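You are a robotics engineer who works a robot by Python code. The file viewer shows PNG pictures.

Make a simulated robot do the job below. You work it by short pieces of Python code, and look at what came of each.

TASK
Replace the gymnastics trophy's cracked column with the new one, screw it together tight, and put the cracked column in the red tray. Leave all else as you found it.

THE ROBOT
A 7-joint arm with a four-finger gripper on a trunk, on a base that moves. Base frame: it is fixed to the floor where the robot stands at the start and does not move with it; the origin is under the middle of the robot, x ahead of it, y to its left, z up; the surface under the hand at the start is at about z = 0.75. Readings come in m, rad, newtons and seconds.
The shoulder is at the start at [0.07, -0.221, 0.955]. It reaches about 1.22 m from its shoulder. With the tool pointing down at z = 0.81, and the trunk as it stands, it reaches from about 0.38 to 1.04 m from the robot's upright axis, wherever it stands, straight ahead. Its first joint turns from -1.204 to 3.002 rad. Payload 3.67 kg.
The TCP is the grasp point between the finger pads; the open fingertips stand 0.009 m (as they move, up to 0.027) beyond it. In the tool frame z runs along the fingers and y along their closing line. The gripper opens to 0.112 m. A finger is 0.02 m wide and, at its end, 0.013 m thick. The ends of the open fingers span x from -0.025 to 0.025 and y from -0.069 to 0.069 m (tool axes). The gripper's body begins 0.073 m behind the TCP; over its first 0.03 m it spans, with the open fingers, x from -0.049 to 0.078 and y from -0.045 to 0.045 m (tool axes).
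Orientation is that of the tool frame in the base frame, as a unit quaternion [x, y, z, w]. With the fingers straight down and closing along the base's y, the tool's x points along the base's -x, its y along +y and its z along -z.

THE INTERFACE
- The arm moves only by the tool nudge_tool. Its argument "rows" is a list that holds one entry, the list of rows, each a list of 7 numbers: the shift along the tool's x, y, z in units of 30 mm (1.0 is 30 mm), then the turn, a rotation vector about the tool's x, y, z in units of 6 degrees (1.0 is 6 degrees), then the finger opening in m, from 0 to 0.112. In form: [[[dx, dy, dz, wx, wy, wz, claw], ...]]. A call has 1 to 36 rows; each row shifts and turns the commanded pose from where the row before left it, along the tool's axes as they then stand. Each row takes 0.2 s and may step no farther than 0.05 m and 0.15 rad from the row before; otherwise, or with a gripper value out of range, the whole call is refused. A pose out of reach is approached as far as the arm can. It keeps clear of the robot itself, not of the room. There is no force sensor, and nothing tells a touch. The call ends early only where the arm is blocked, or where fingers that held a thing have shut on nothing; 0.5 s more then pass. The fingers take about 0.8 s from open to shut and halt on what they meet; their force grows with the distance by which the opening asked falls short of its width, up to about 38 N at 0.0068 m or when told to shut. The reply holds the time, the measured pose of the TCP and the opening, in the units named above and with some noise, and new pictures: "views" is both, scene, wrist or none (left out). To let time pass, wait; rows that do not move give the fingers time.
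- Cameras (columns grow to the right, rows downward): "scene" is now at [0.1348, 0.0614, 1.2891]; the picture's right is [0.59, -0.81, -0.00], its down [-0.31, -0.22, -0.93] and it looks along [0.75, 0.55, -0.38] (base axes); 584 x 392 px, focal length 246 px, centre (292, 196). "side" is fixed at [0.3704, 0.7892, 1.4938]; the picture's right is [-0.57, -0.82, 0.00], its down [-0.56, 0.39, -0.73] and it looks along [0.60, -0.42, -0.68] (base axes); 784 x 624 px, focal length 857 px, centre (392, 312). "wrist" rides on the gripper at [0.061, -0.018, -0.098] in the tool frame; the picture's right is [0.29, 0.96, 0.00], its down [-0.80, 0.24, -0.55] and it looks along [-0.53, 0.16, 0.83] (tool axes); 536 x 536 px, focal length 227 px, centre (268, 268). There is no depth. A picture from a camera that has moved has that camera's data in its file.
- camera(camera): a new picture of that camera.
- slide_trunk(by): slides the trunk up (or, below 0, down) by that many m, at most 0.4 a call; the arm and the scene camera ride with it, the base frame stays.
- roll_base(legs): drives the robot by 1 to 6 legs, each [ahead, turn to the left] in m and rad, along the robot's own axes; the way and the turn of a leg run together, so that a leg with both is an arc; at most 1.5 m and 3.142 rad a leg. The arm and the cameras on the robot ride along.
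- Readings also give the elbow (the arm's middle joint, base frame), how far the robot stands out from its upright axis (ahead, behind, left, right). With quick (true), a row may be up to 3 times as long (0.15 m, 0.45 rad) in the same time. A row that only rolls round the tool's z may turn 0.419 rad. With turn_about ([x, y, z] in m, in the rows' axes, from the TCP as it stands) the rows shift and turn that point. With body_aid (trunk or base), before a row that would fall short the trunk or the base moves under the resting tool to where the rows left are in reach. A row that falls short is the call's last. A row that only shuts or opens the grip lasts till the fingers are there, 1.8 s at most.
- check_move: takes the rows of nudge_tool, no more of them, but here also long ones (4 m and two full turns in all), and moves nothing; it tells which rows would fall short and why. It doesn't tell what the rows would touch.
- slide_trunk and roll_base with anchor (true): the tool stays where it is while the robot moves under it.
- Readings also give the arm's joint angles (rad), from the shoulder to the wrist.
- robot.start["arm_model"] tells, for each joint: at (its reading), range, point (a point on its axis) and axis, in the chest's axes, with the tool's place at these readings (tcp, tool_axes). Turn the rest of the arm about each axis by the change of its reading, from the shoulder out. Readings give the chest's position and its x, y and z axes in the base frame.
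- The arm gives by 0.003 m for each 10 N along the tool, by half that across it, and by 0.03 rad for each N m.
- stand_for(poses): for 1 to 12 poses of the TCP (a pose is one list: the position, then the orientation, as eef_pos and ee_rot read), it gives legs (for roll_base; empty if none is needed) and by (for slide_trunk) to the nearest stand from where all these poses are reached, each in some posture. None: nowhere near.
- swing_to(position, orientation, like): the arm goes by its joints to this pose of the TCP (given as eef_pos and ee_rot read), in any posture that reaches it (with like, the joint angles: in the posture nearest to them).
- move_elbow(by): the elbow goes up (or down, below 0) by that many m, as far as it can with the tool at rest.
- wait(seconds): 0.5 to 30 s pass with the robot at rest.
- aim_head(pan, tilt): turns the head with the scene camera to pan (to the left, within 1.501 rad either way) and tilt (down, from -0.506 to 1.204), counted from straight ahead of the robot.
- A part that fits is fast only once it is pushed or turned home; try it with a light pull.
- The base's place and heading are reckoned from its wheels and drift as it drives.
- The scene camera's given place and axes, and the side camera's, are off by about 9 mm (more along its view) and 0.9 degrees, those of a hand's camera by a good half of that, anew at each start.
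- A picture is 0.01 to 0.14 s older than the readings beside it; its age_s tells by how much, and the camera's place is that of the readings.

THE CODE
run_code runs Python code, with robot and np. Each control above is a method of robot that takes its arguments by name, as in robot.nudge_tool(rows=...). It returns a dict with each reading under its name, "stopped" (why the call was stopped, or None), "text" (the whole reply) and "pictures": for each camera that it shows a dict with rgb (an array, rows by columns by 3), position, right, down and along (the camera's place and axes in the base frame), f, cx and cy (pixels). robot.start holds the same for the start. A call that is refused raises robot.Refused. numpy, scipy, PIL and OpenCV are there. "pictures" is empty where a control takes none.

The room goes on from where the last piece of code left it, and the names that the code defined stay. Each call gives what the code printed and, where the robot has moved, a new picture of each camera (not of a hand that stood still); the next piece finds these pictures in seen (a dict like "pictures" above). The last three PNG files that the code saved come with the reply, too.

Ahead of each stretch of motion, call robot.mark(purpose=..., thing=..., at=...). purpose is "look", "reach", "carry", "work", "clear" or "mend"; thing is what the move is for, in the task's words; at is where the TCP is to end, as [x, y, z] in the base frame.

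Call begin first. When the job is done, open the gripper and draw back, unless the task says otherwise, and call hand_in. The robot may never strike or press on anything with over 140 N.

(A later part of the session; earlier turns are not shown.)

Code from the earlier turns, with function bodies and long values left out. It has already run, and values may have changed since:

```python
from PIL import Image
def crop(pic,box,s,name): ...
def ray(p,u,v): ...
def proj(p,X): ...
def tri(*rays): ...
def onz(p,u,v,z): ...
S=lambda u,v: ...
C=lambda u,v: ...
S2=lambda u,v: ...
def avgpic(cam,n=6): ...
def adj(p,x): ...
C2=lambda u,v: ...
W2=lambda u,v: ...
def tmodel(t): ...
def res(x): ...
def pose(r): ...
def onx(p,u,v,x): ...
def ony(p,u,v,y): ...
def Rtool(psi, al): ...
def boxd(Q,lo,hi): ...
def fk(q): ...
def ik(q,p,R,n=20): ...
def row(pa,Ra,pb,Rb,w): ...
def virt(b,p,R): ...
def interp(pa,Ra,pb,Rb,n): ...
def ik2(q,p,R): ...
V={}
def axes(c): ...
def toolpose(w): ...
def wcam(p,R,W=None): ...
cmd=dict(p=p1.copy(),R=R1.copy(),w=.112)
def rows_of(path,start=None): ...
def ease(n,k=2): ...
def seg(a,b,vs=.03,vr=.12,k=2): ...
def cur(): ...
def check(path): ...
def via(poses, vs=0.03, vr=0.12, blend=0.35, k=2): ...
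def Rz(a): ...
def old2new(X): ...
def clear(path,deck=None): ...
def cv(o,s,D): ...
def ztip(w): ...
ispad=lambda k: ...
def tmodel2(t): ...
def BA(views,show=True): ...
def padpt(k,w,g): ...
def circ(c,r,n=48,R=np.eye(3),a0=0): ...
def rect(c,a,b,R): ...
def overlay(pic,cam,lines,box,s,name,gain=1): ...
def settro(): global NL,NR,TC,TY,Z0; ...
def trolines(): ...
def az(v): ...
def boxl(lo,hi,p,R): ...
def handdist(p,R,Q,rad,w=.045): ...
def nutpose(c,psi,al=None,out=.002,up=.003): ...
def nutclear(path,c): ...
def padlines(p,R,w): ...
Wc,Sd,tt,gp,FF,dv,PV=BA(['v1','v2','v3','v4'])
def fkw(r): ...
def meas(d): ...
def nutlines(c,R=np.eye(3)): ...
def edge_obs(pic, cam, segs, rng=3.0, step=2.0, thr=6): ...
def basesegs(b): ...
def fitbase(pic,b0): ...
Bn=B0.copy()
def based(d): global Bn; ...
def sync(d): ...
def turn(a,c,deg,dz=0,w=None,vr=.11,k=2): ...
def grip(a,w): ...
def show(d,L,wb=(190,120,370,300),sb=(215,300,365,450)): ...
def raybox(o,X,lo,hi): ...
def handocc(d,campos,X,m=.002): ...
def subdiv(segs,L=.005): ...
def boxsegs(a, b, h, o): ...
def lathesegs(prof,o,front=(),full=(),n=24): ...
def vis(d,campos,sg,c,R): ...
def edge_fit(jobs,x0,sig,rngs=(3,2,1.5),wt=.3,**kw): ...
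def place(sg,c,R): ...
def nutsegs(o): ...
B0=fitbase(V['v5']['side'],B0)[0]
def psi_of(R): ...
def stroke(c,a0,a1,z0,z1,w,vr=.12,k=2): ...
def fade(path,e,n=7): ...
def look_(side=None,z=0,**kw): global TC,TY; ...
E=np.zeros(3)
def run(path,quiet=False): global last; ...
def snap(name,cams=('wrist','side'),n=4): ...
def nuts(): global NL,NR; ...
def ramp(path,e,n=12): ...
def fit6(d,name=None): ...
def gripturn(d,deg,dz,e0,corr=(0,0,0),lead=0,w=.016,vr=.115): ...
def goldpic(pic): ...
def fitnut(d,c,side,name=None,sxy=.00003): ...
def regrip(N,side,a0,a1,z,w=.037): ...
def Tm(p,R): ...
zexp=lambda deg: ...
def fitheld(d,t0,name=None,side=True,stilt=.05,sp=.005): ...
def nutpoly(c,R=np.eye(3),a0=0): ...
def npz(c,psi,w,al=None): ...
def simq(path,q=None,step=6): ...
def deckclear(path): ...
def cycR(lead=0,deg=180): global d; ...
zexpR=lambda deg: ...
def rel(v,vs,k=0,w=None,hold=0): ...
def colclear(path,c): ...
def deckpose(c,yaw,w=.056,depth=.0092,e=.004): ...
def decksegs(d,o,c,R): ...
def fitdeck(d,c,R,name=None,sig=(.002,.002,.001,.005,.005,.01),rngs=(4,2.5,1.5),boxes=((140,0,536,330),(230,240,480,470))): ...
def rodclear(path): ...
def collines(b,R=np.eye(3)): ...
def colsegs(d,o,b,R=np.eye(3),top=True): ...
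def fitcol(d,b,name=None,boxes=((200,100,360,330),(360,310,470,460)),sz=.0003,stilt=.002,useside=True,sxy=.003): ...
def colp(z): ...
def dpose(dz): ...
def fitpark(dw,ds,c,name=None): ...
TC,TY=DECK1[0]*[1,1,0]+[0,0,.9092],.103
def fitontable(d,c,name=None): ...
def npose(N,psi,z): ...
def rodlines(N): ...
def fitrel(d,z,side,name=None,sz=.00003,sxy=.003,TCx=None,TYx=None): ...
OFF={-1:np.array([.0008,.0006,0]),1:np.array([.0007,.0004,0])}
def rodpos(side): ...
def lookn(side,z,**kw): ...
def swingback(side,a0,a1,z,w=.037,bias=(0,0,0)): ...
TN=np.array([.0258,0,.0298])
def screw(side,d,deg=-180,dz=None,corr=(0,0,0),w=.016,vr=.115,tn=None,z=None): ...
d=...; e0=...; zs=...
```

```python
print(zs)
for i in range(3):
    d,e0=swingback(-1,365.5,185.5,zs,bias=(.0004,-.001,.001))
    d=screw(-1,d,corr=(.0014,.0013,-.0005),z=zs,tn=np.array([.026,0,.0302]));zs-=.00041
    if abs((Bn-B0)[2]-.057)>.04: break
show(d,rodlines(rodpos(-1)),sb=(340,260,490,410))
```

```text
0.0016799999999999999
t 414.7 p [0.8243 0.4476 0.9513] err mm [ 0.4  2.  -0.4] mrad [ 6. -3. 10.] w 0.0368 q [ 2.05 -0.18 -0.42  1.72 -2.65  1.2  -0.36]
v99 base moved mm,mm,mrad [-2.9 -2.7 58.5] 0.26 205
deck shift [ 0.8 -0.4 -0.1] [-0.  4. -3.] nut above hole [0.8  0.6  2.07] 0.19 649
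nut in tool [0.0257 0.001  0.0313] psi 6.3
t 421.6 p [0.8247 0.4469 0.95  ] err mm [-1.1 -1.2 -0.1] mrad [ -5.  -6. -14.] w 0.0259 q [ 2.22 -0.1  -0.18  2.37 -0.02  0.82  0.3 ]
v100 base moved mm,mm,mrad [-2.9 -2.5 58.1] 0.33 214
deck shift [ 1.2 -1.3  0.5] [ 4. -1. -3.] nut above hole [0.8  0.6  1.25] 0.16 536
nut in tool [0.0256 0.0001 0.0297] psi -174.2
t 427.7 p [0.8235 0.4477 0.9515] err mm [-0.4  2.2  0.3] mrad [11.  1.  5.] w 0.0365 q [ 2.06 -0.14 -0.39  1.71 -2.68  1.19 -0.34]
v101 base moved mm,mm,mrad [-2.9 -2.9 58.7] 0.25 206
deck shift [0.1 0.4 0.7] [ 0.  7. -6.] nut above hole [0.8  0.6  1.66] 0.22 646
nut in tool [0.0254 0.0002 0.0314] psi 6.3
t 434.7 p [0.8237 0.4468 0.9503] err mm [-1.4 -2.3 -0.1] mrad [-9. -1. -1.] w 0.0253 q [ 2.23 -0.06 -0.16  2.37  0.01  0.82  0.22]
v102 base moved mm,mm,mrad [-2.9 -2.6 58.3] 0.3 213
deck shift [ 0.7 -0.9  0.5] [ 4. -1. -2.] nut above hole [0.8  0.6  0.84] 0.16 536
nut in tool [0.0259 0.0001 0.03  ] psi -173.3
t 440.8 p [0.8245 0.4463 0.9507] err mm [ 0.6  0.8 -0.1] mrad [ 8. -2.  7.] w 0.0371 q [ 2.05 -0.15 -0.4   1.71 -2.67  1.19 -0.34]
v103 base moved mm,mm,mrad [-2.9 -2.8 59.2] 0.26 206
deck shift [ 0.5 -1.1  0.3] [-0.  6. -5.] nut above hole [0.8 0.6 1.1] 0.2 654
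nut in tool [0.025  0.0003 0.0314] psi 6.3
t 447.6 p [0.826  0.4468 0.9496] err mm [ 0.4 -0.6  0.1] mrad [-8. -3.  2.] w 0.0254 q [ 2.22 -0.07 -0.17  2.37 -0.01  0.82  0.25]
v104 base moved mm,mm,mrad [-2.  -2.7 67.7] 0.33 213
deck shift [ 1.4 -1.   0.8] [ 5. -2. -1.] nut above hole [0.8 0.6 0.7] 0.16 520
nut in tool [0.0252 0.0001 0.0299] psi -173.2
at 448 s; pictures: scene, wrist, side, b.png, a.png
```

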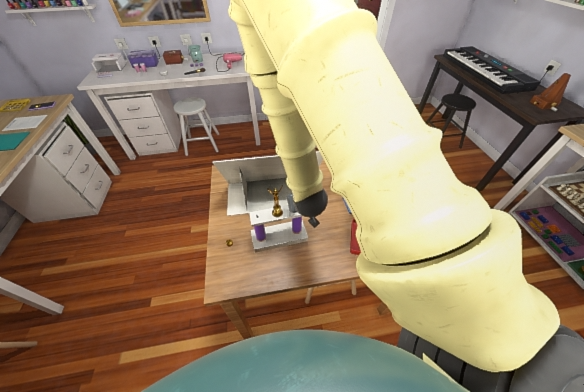

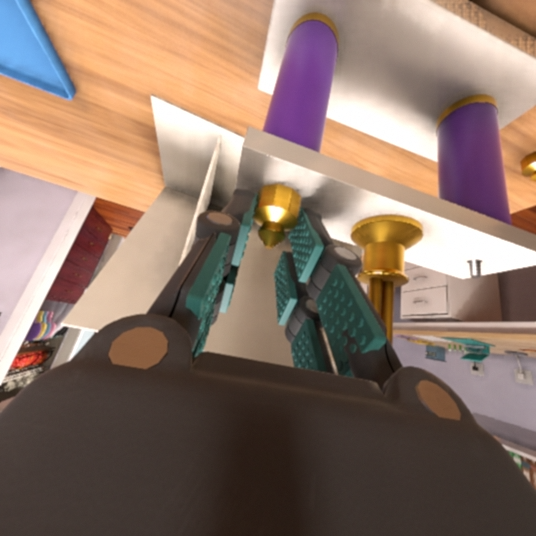

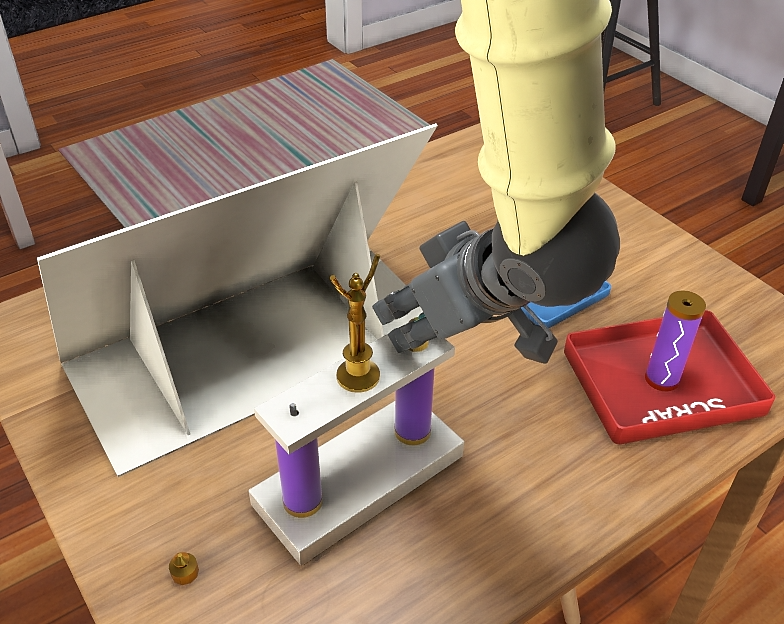

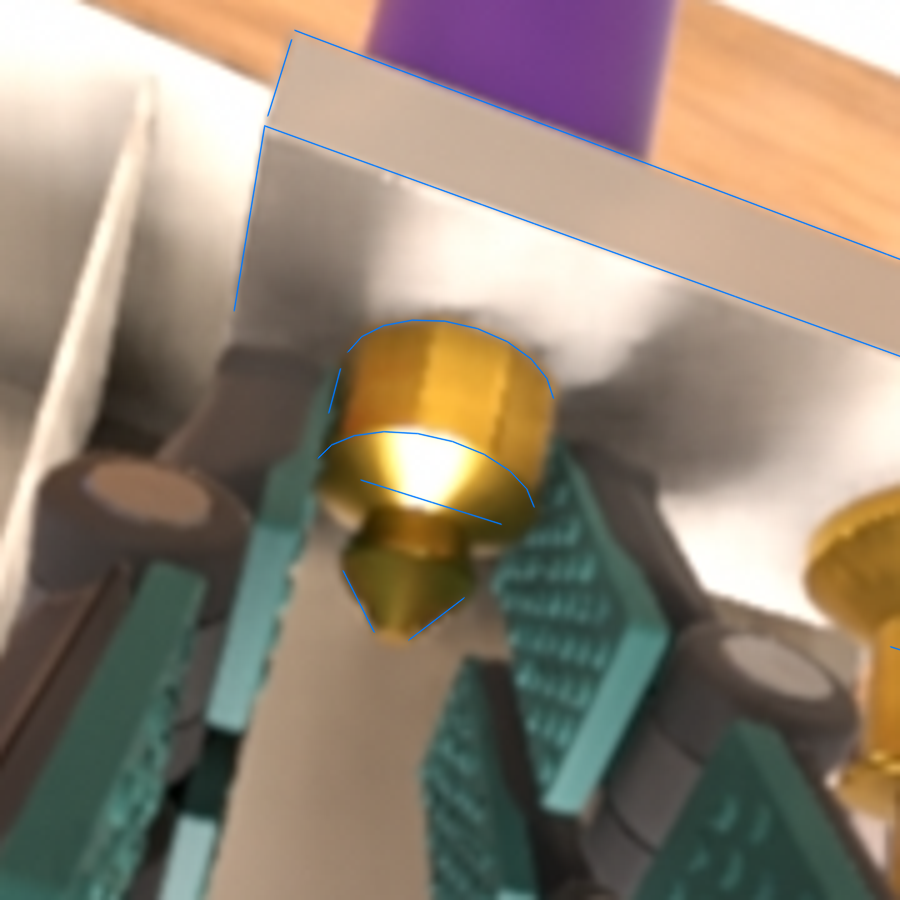

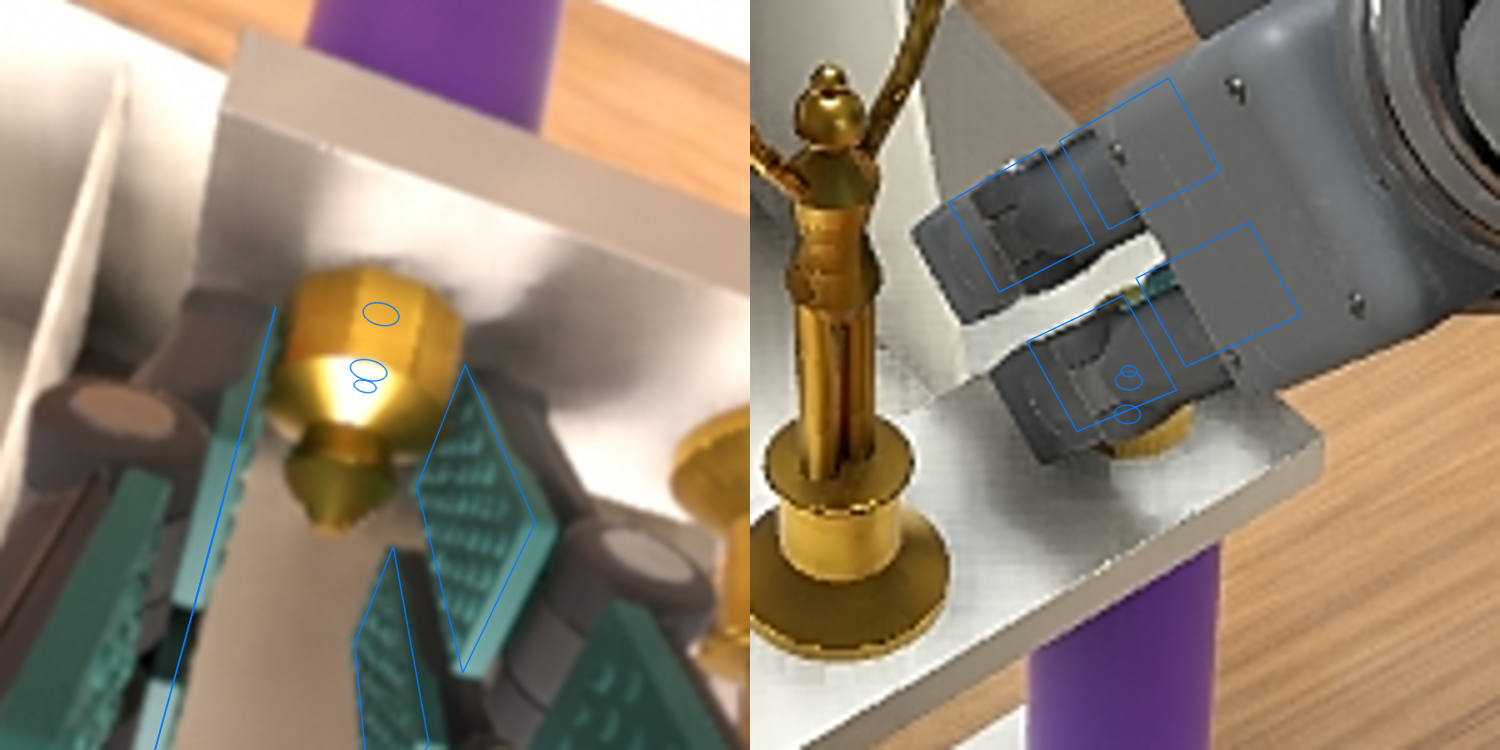

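```python
def strip(keys,box=(235,165,325,255),s=4,name='c.png',cam='wrist',nc=4):
    ims=[]
    from PIL import ImageDraw
    for k in keys:
        a=np.clip(np.array(V[k][cam]['rgb']),0,255).astype(np.uint8)[box[1]:box[3],box[0]:box[2]]
        im=Image.fromarray(a).resize((a.shape[1]*s,a.shape[0]*s),Image.BICUBIC);ImageDraw.Draw(im).text((4,4),k,fill=(255,0,0));ims.append(np.array(im))
    while len(ims)%nc: ims.append(ims[0]*0)
    Image.fromarray(np.vstack([np.hstack(ims[i:i+nc]) for i in range(0,len(ims),nc)])).save(name)
strip(['v97','v99','v101','v103','v98','v100','v102','v104','v38','v36','v34','v32'])
def phase(d,c=None):
    # yaw of the 10-gon's vertices, in deg mod 36, from the facet edges in the wrist picture
    from scipy.ndimage import map_coordinates
    c=d['c'] if c is None else c
    cam=wcam(d['p'],d['R'],Wc);o=cam['position']-c;a0=np.degrees(np.arctan2(o[1],o[0]));A=a0+np.arange(-50,50.1,1.)
    im=np.asarray(d['wrist']['rgb'],float);P=[]
    for z in np.linspace(.003,.011,9):
        uv=proj(cam,c+np.c_[.0125*np.cos(np.radians(A)),.0125*np.sin(np.radians(A)),A*0+z])
        P.append([map_coordinates(im[...,k],[uv[:,1]-.5,uv[:,0]-.5],order=3) for k in range(3)])
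    g=np.linalg.norm(np.gradient(np.mean(P,0),axis=1),axis=0);g=np.clip(g-np.median(g),0,None)**2
    s=(g*np.exp(1j*np.radians(A*10))).sum();return np.degrees(np.angle(s))/10,abs(s)/g.sum()
for k in ['v32','v33','v34','v35','v36']+['v%d'%i for i in range(92,105)]:
    ph,q=phase(V[k]);ps=psi_of(V[k]['R']);print(k,'psi',round(ps,1),'phase',round(ph,1),'rel hand',round((ph-ps+18)%36-18,1),round(q,2),V[k]['r']['gripper_width'])
```

```text
v32 psi -175.9 phase 6.2 rel hand 2.0 0.63 0.0367
v33 psi 4.4 phase 2.0 rel hand -2.4 0.6 0.0259
v34 psi -176.5 phase 4.4 rel hand 0.9 0.67 0.0367
v35 psi 3.5 phase 1.8 rel hand -1.8 0.56 0.0261
v36 psi -176.0 phase 3.7 rel hand -0.3 0.75 0.0368
v92 psi -173.8 phase -0.7 rel hand -6.8 0.95 0.0259
v93 psi 5.5 phase 1.0 rel hand -4.5 0.94 0.0371
v94 psi -174.2 phase 0.7 rel hand -5.1 0.95 0.026
v95 psi 5.8 phase 0.4 rel hand -5.4 0.94 0.0368
v96 psi -174.1 phase -1.6 rel hand -7.5 0.95 0.0257
v97 psi 5.8 phase -2.0 rel hand -7.8 0.93 0.0366
v98 psi -174.0 phase -3.3 rel hand -9.3 0.95 0.0255
v99 psi 6.3 phase -4.7 rel hand -11.0 0.95 0.0368
v100 psi -174.2 phase -7.5 rel hand -13.3 0.95 0.0259
v101 psi 6.3 phase -8.0 rel hand -14.3 0.96 0.0365
v102 psi -173.3 phase -9.1 rel hand -15.7 0.95 0.0253
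v103 psi 6.3 phase -9.0 rel hand -15.3 0.96 0.0371
v104 psi -173.2 phase -10.7 rel hand -17.4 0.94 0.0254
at 448 s; pictures: c.png
```

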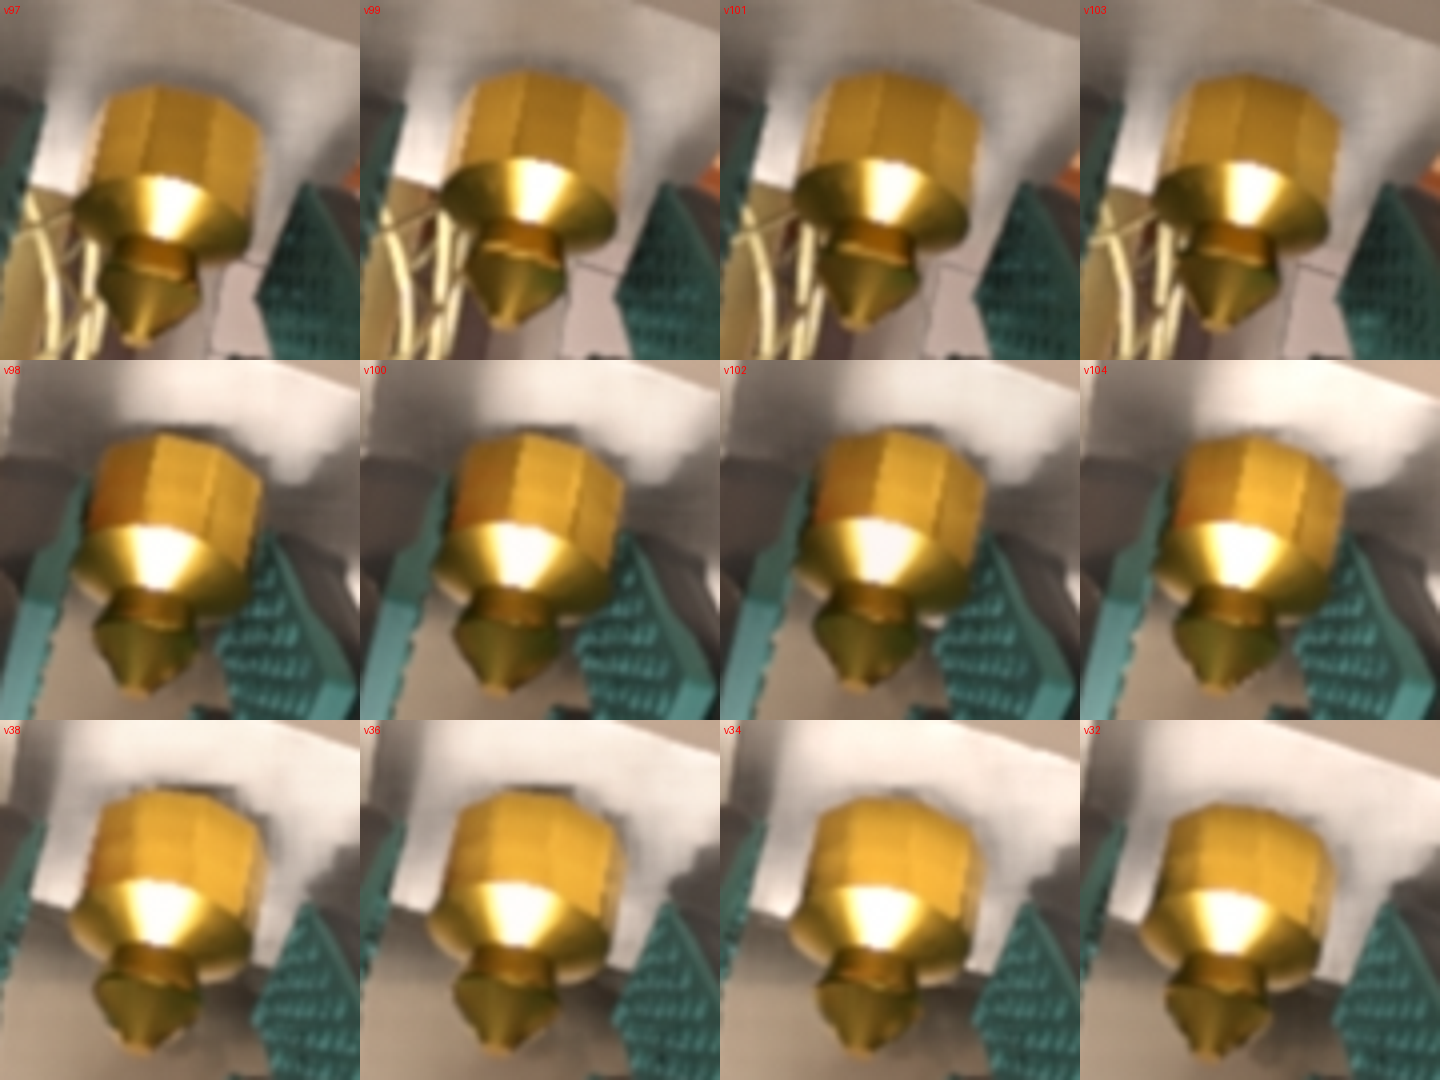

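```python
def rep(d):
    ph,q=phase(d);ps=psi_of(d['R']);print('>> psi',round(ps,1),'phase',round(ph,1),'rel hand',round((ph-ps+18)%36-18,1),'q',round(q,2),'trophy yaw',round(np.degrees(TY),2),'w',d['r']['gripper_width'])
d,e0=swingback(-1,372,186.5,.0005,bias=(.0004,-.001,.001));rep(d)
d=screw(-1,d,deg=-140,corr=(.001,.001,-.0004),z=.0005,tn=np.array([.026,0,.0302]));rep(d)
show(d,rodlines(rodpos(-1)),sb=(340,260,490,410))
```

```text
t 453.5 p [0.8259 0.4466 0.9501] err mm [ 0.4  1.1 -0.4] mrad [ 8.  8. -4.] w 0.0371 q [ 2.04 -0.19 -0.4   1.7  -2.71  1.19 -0.4 ]
v105 base moved mm,mm,mrad [-1.9 -3.  68.1] 0.22 205
deck shift [ 0.6 -0.7  0.3] [ 1.  5. -5.] nut above hole [0.8  0.6  0.65] 0.21 679
nut in tool [0.0251 0.0009 0.0306] psi 12.3
>> psi 12.3 phase -8.3 rel hand 15.4 q 0.93 trophy yaw 5.69 w 0.0371
t 459.2 p [0.825  0.4477 0.9489] err mm [-1.1  0.2 -0.3] mrad [-3. -8. -6.] w 0.0252 q [ 2.23  0.14 -0.31  2.29 -0.91  0.87  0.06]
v106 base moved mm,mm,mrad [-1.9 -2.9 67.9] 0.29 210
deck shift [1.1 0.3 0.1] [ 1. -1. -0.] nut above hole [0.8  0.6  1.02] 0.23 297
nut in tool [0.0252 0.0001 0.0297] psi -127.7
>> psi -127.7 phase -4.1 rel hand 15.6 q 0.93 trophy yaw 5.68 w 0.0252
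at 459 s; pictures: scene, wrist, side, b.png, a.png
```

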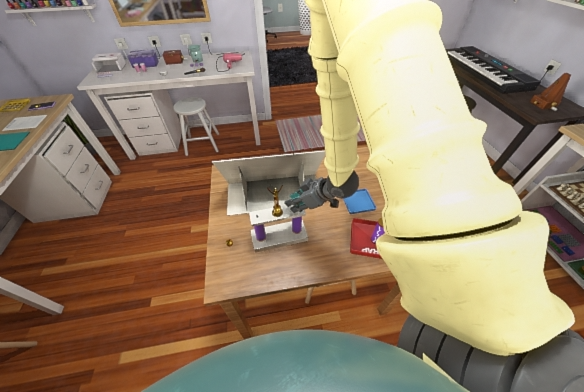

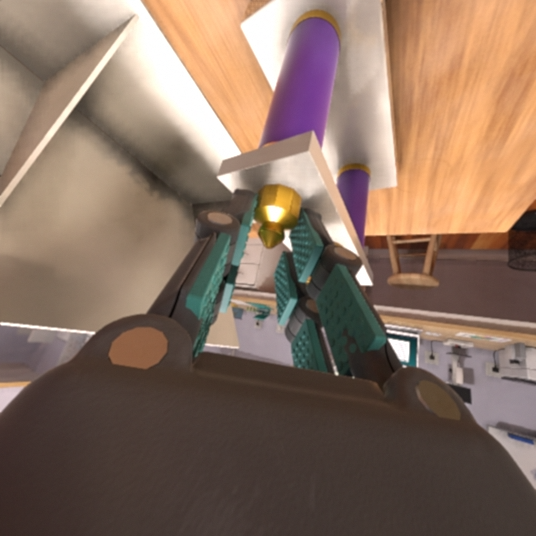

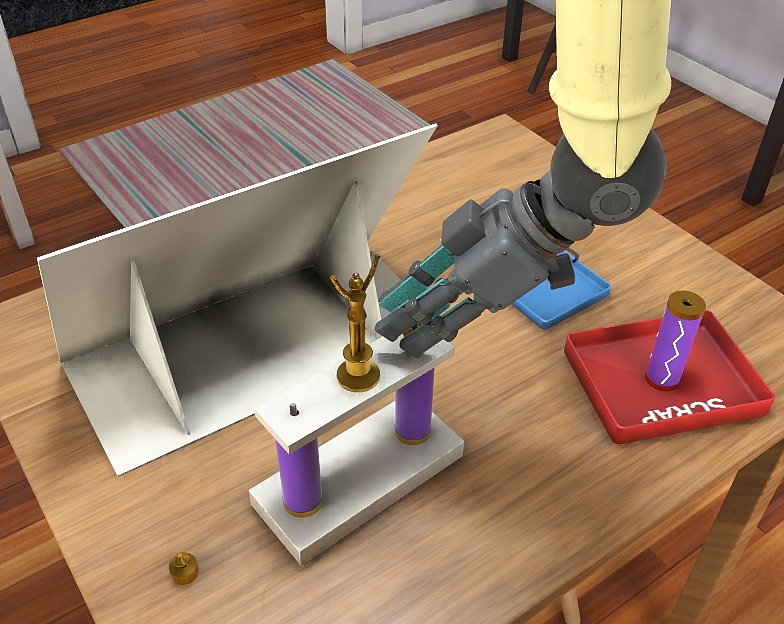

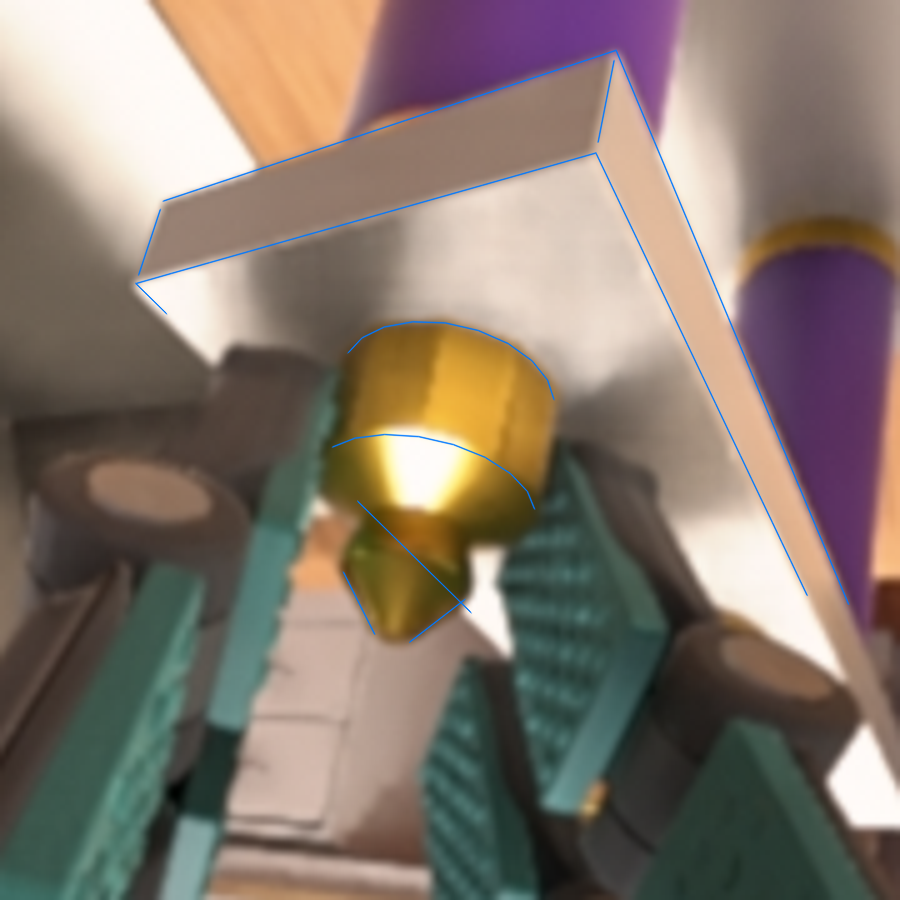

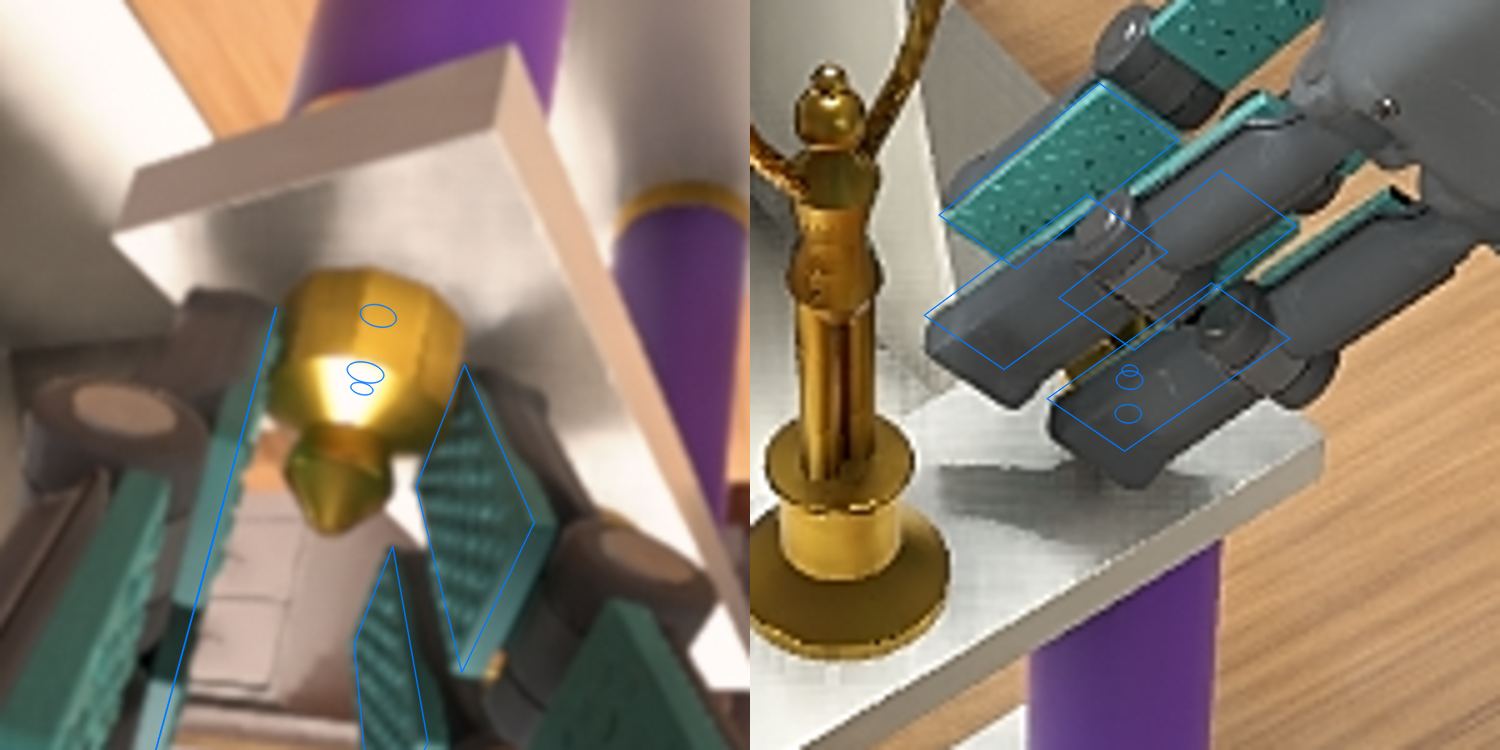

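```python
def more(side,d,deg,corr=(0,0,0),vr=.1):
    c=cmd['p']+cmd['R']@[d['t'][0],0,d['t'][2]]
    pth=ramp(turn(cur(),c,deg,0,vr=vr,k=1),corr,4)
    robot.mark(purpose="work",thing="tighten "+("right" if side<0 else "left")+" finial nut",at=[float(x) for x in pth[-1][0]])
    run(pth);d=lookn(side,.0003,name='b.png');rep(d);return d
d=more(-1,d,-25,corr=(.0004,0,0))
```

```text
t 460.6 p [0.8248 0.4473 0.9485] err mm [-1.1 -0.4 -0.8] mrad [-3.  4.  7.] w 0.0252 q [ 2.22  0.04 -0.24  2.36 -0.41  0.88  0.13]
v107 base moved mm,mm,mrad [-1.9 -2.8 68.2] 0.3 212
deck shift [ 0.6 -1.1  0.3] [ 5. -0. -3.] nut above hole [0.8  0.6  0.61] 0.2 449
nut in tool [0.0253 0.     0.0291] psi -152.2
>> psi -152.2 phase 7.3 rel hand 15.5 q 0.93 trophy yaw 5.69 w 0.0252
at 461 s; pictures: scene, wrist, side, b.png
```

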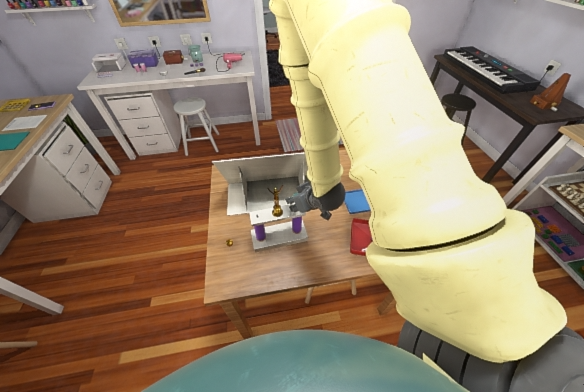

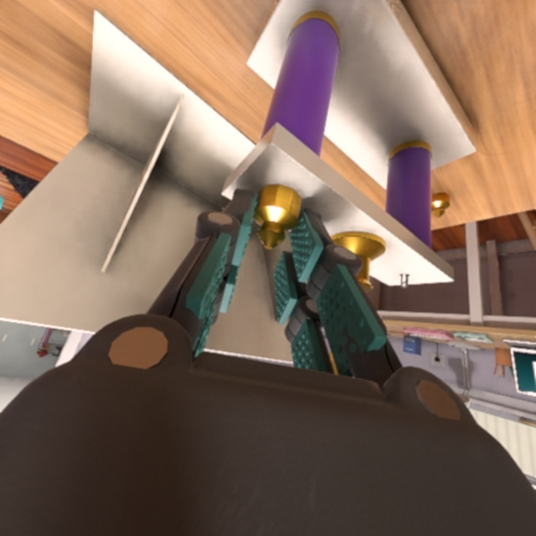

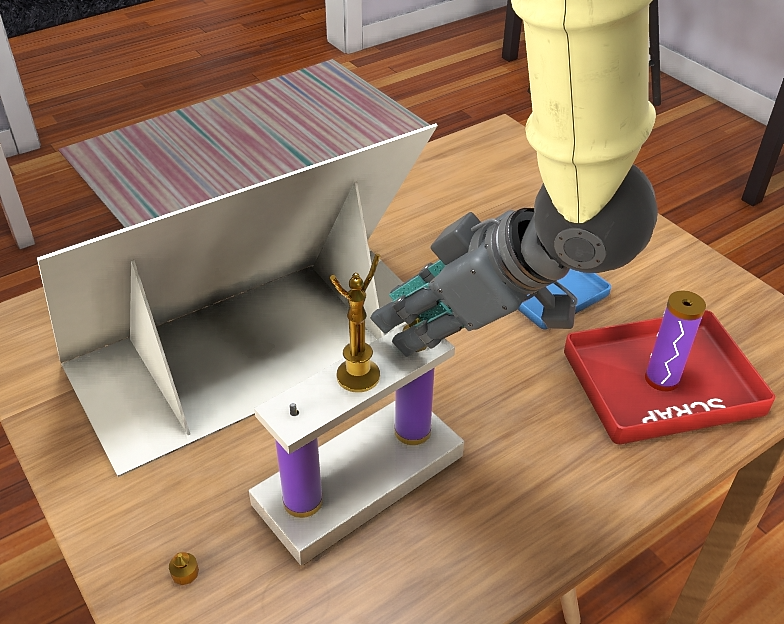

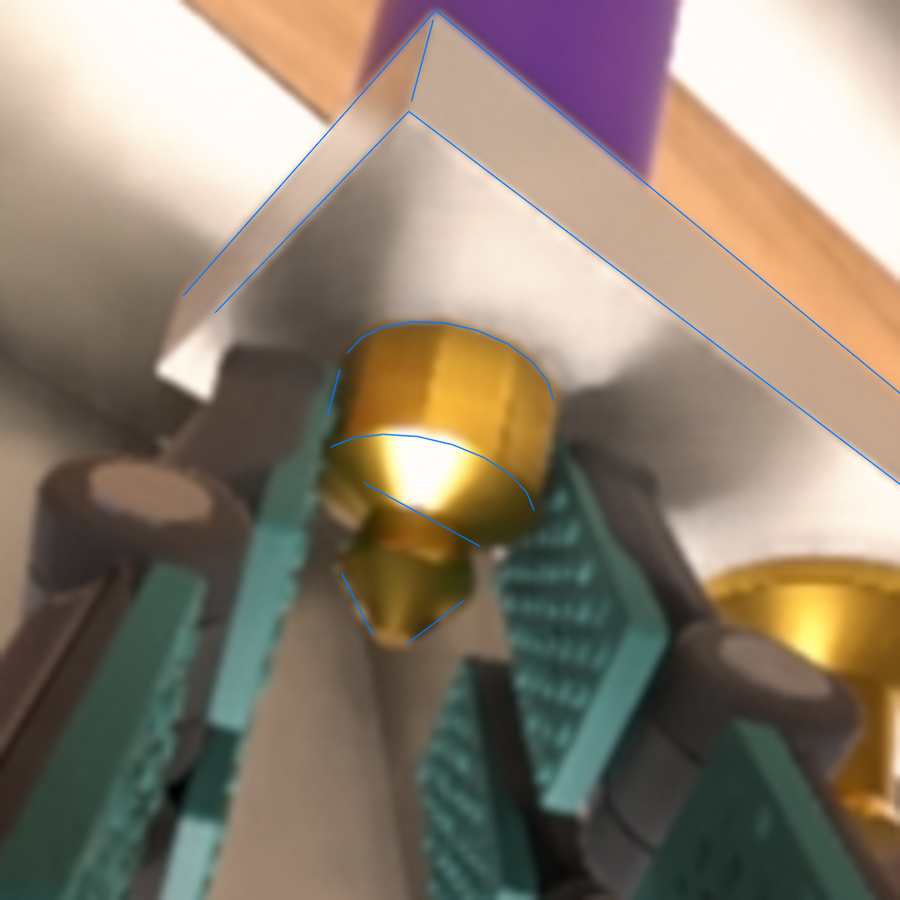

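```python
d=more(-1,d,-25,corr=(.0004,0,.0003))
```

```text
t 462.1 p [0.8254 0.4472 0.9486] err mm [-0.7  0.6 -0.3] mrad [1. 2. 3.] w 0.0252 q [ 2.22 -0.09 -0.16  2.37  0.07  0.8   0.27]
v108 base moved mm,mm,mrad [-2.1 -2.7 66.7] 0.33 215
deck shift [ 0.4 -0.9  0.5] [ 4. -2. -1.] nut above hole [0.8  0.6  0.39] 0.18 526
nut in tool [0.0255 0.     0.0291] psi -177.1
>> psi -177.1 phase -16.5 rel hand 16.6 q 0.93 trophy yaw 5.61 w 0.0252
at 462 s; pictures: scene, wrist, side, b.png
```

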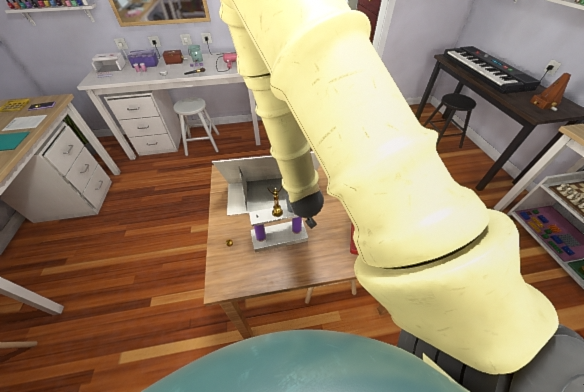

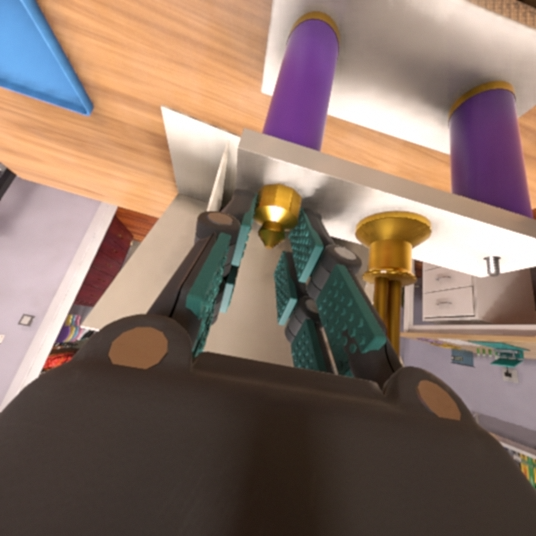

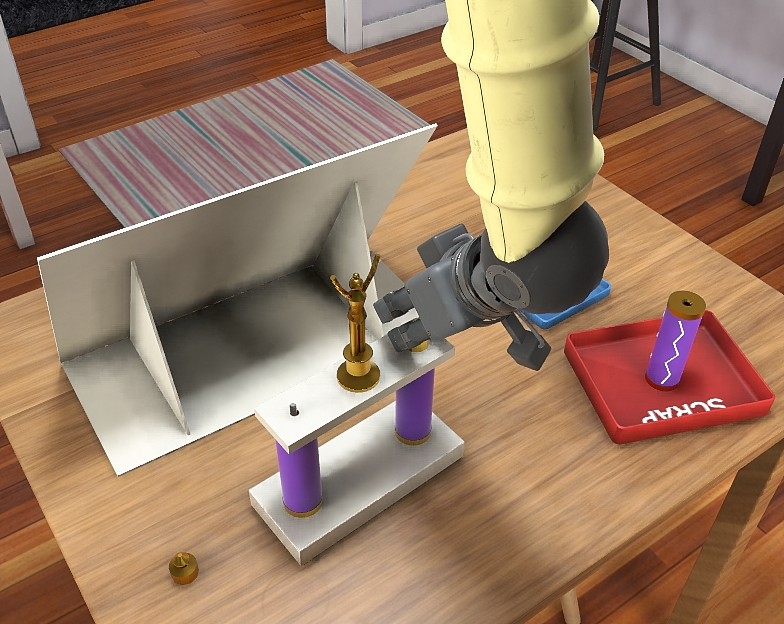

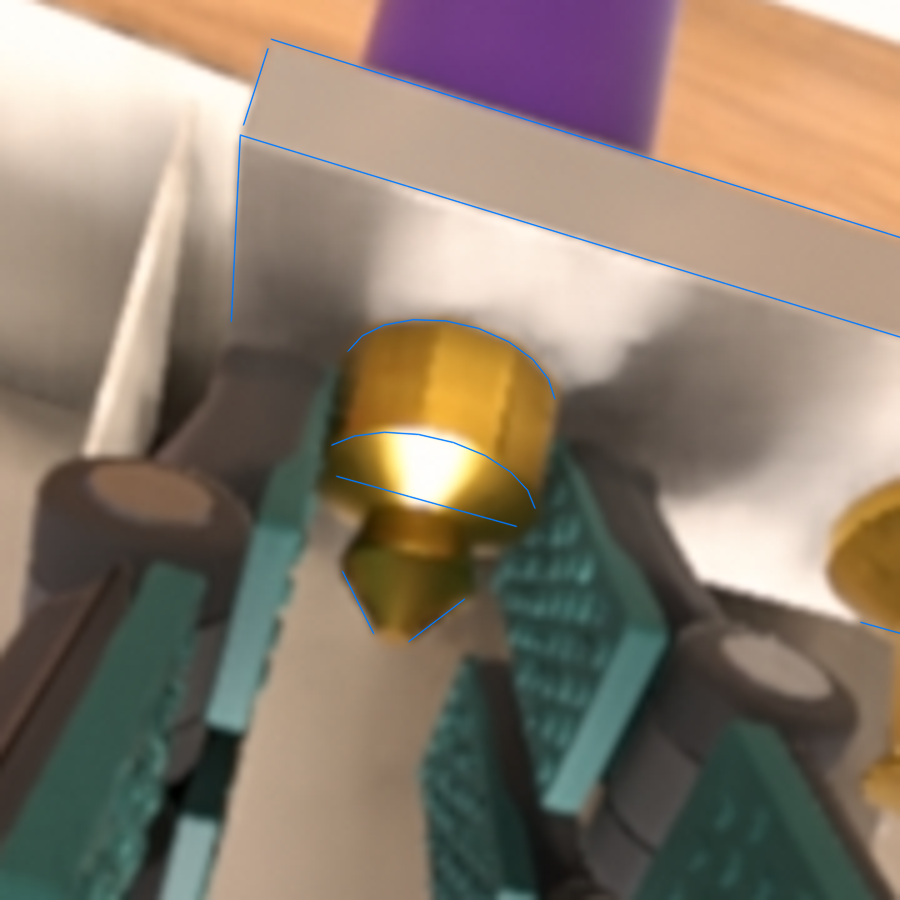

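```python
d,e0=swingback(-1,307.5,183,.0002,bias=(.0004,-.0005,.001));rep(d)
d=screw(-1,d,deg=-25,corr=(0,0,0),z=.0003,tn=np.array([.0255,0,.0295]),vr=.1);rep(d)
show(d,rodlines(rodpos(-1)),sb=(340,260,490,410))
```

```text
t 466.8 p [0.8254 0.446  0.9509] err mm [0.2 0.2 0.8] mrad [ 0.  2. -5.] w 0.0371 q [ 2.13  0.07 -0.4   1.88 -2.17  1.1   0.08]
v109 base moved mm,mm,mrad [-2.1 -3.1 64.7] 0.22 212
deck shift [ 0.7 -1.  -0.3] [ 2.  2. -1.] nut above hole [0.8  0.6  0.93] 0.47 326
nut in tool [0.0263 0.0003 0.0317] psi -52.9
>> psi -52.9 phase -14.2 rel hand 2.7 q 0.93 trophy yaw 5.49 w 0.0371
t 469.0 p [0.8238 0.4482 0.9493] err mm [-1.1  2.1  0.6] mrad [ 2. -5. 11.] w 0.0256 q [ 2.18  0.15 -0.38  2.01 -1.88  0.96  0.15]
v110 base moved mm,mm,mrad [-2.1 -3.1 64.8] 0.23 212
deck shift [ 0.2  0.4 -0.2] [3. 2. 1.] nut above hole [0.8  0.6  1.26] 0.27 269
nut in tool [0.0257 0.0004 0.0294] psi -77.0
>> psi -77.0 phase 17.2 rel hand -13.8 q 0.96 trophy yaw 5.5 w 0.0256
at 469 s; pictures: scene, wrist, side, b.png, a.png
```

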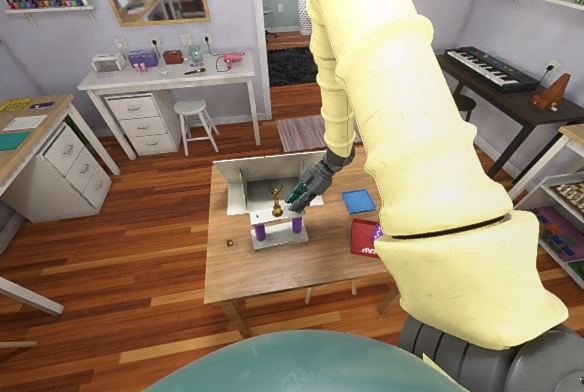

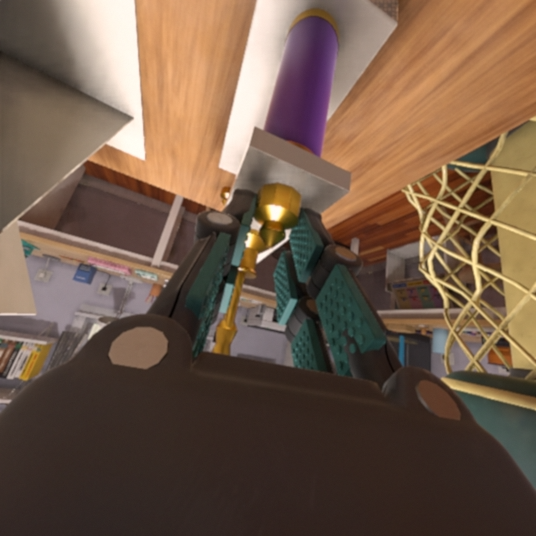

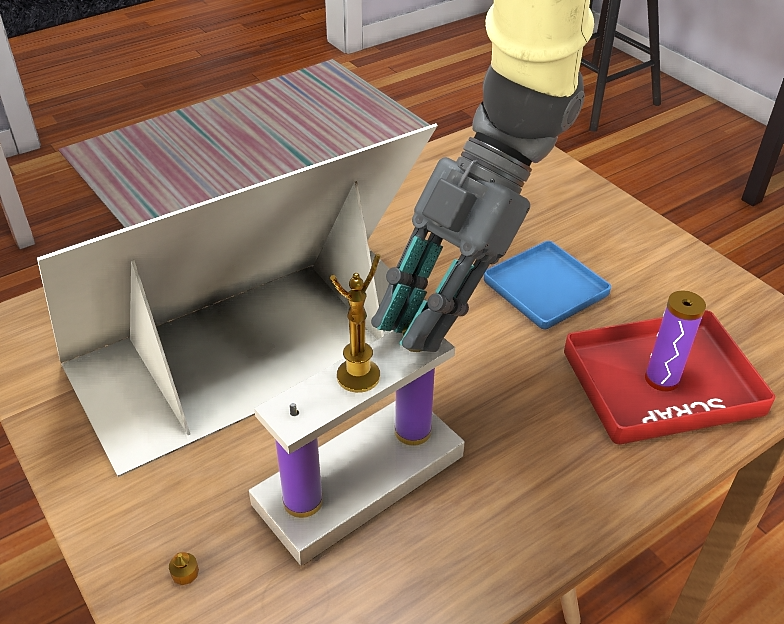

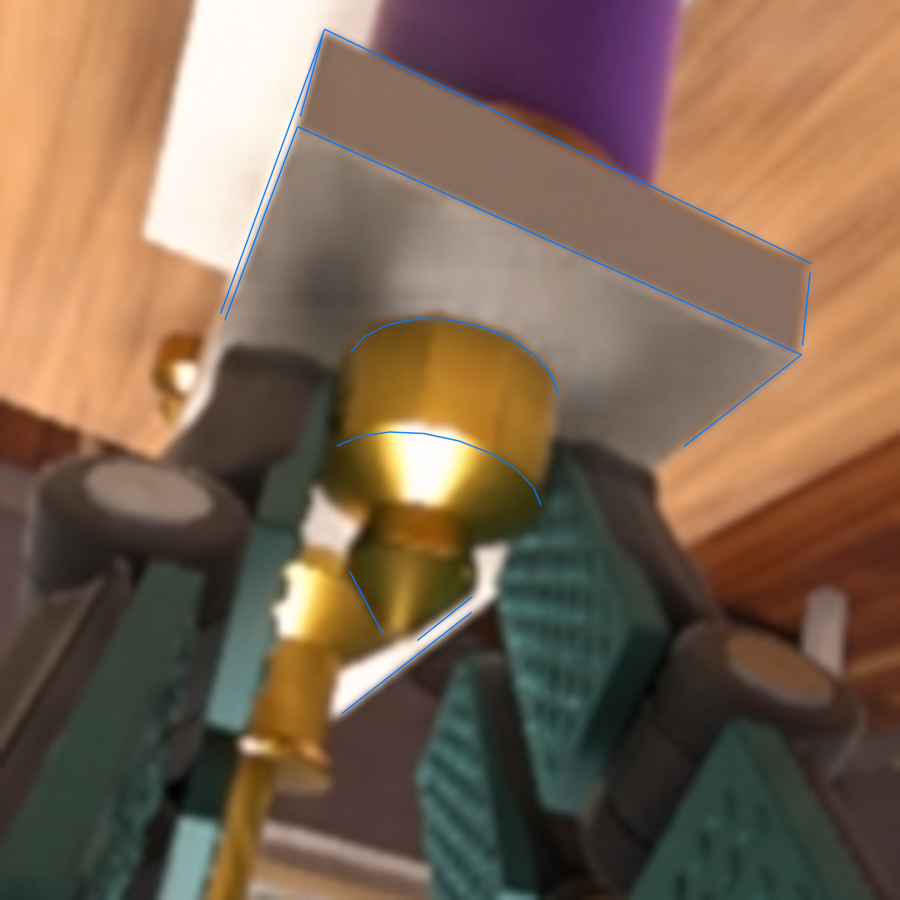

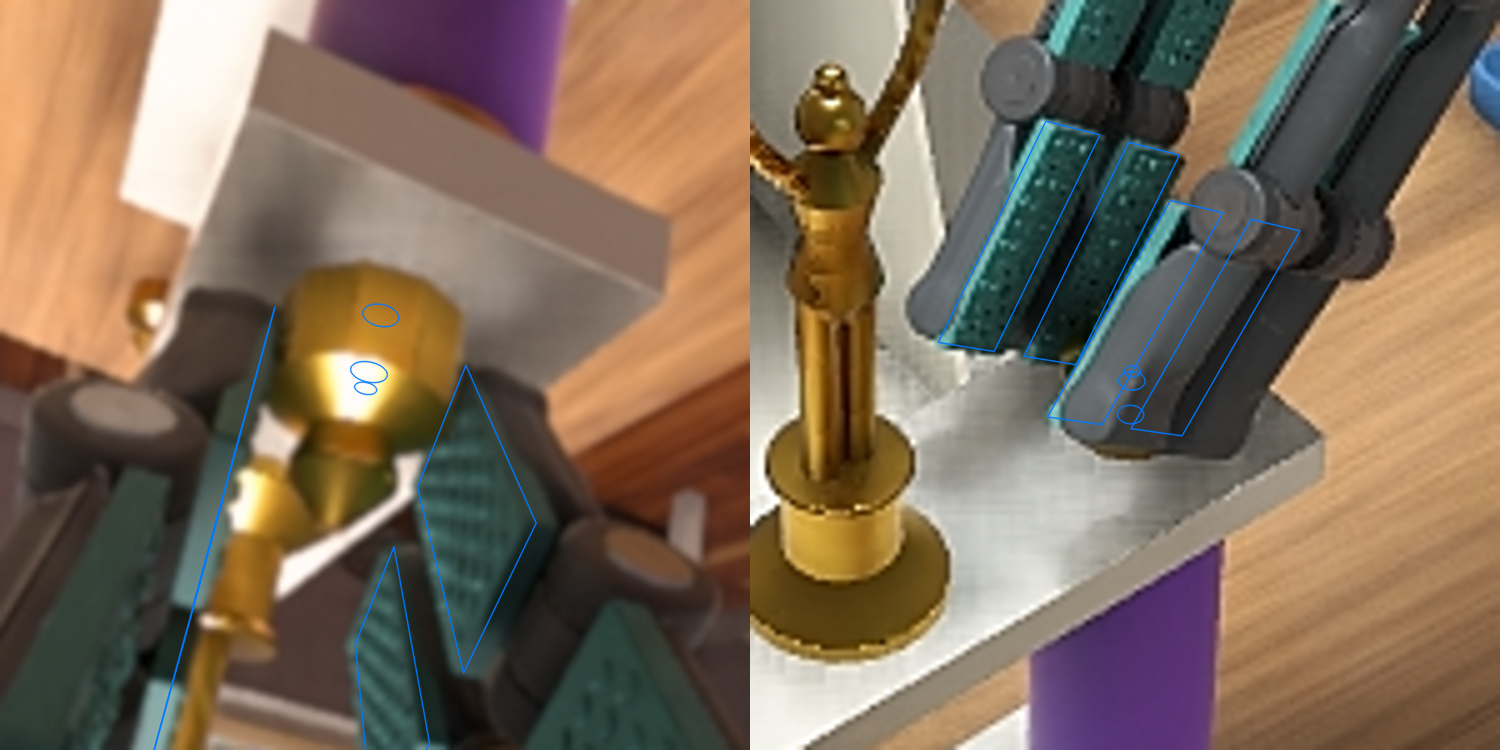

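```python
cmd['w']=0.0
d=more(-1,d,-26,corr=(.0005,-.0008,0),vr=.08)
strip(['v108','v109','v110','v111'])
```

```text
t 470.8 p [0.8243 0.447  0.9484] err mm [-1.1  0.1 -0.9] mrad [-4.  7. -8.] w 0.0259 q [ 2.24  0.22 -0.33  2.15 -1.46  0.81  0.13]
v111 base moved mm,mm,mrad [-2.1 -3.  65.3] 0.27 215
deck shift [ 0.5  0.3 -0.4] [ 2. -1. -2.] nut above hole [0.8  0.6  1.06] 0.21 247
nut in tool [ 0.0242 -0.0001  0.0299] psi -103.7
>> psi -103.7 phase 8.2 rel hand 3.9 q 0.8 trophy yaw 5.53 w 0.0259
at 471 s; pictures: scene, wrist, side, b.png, c.png
```

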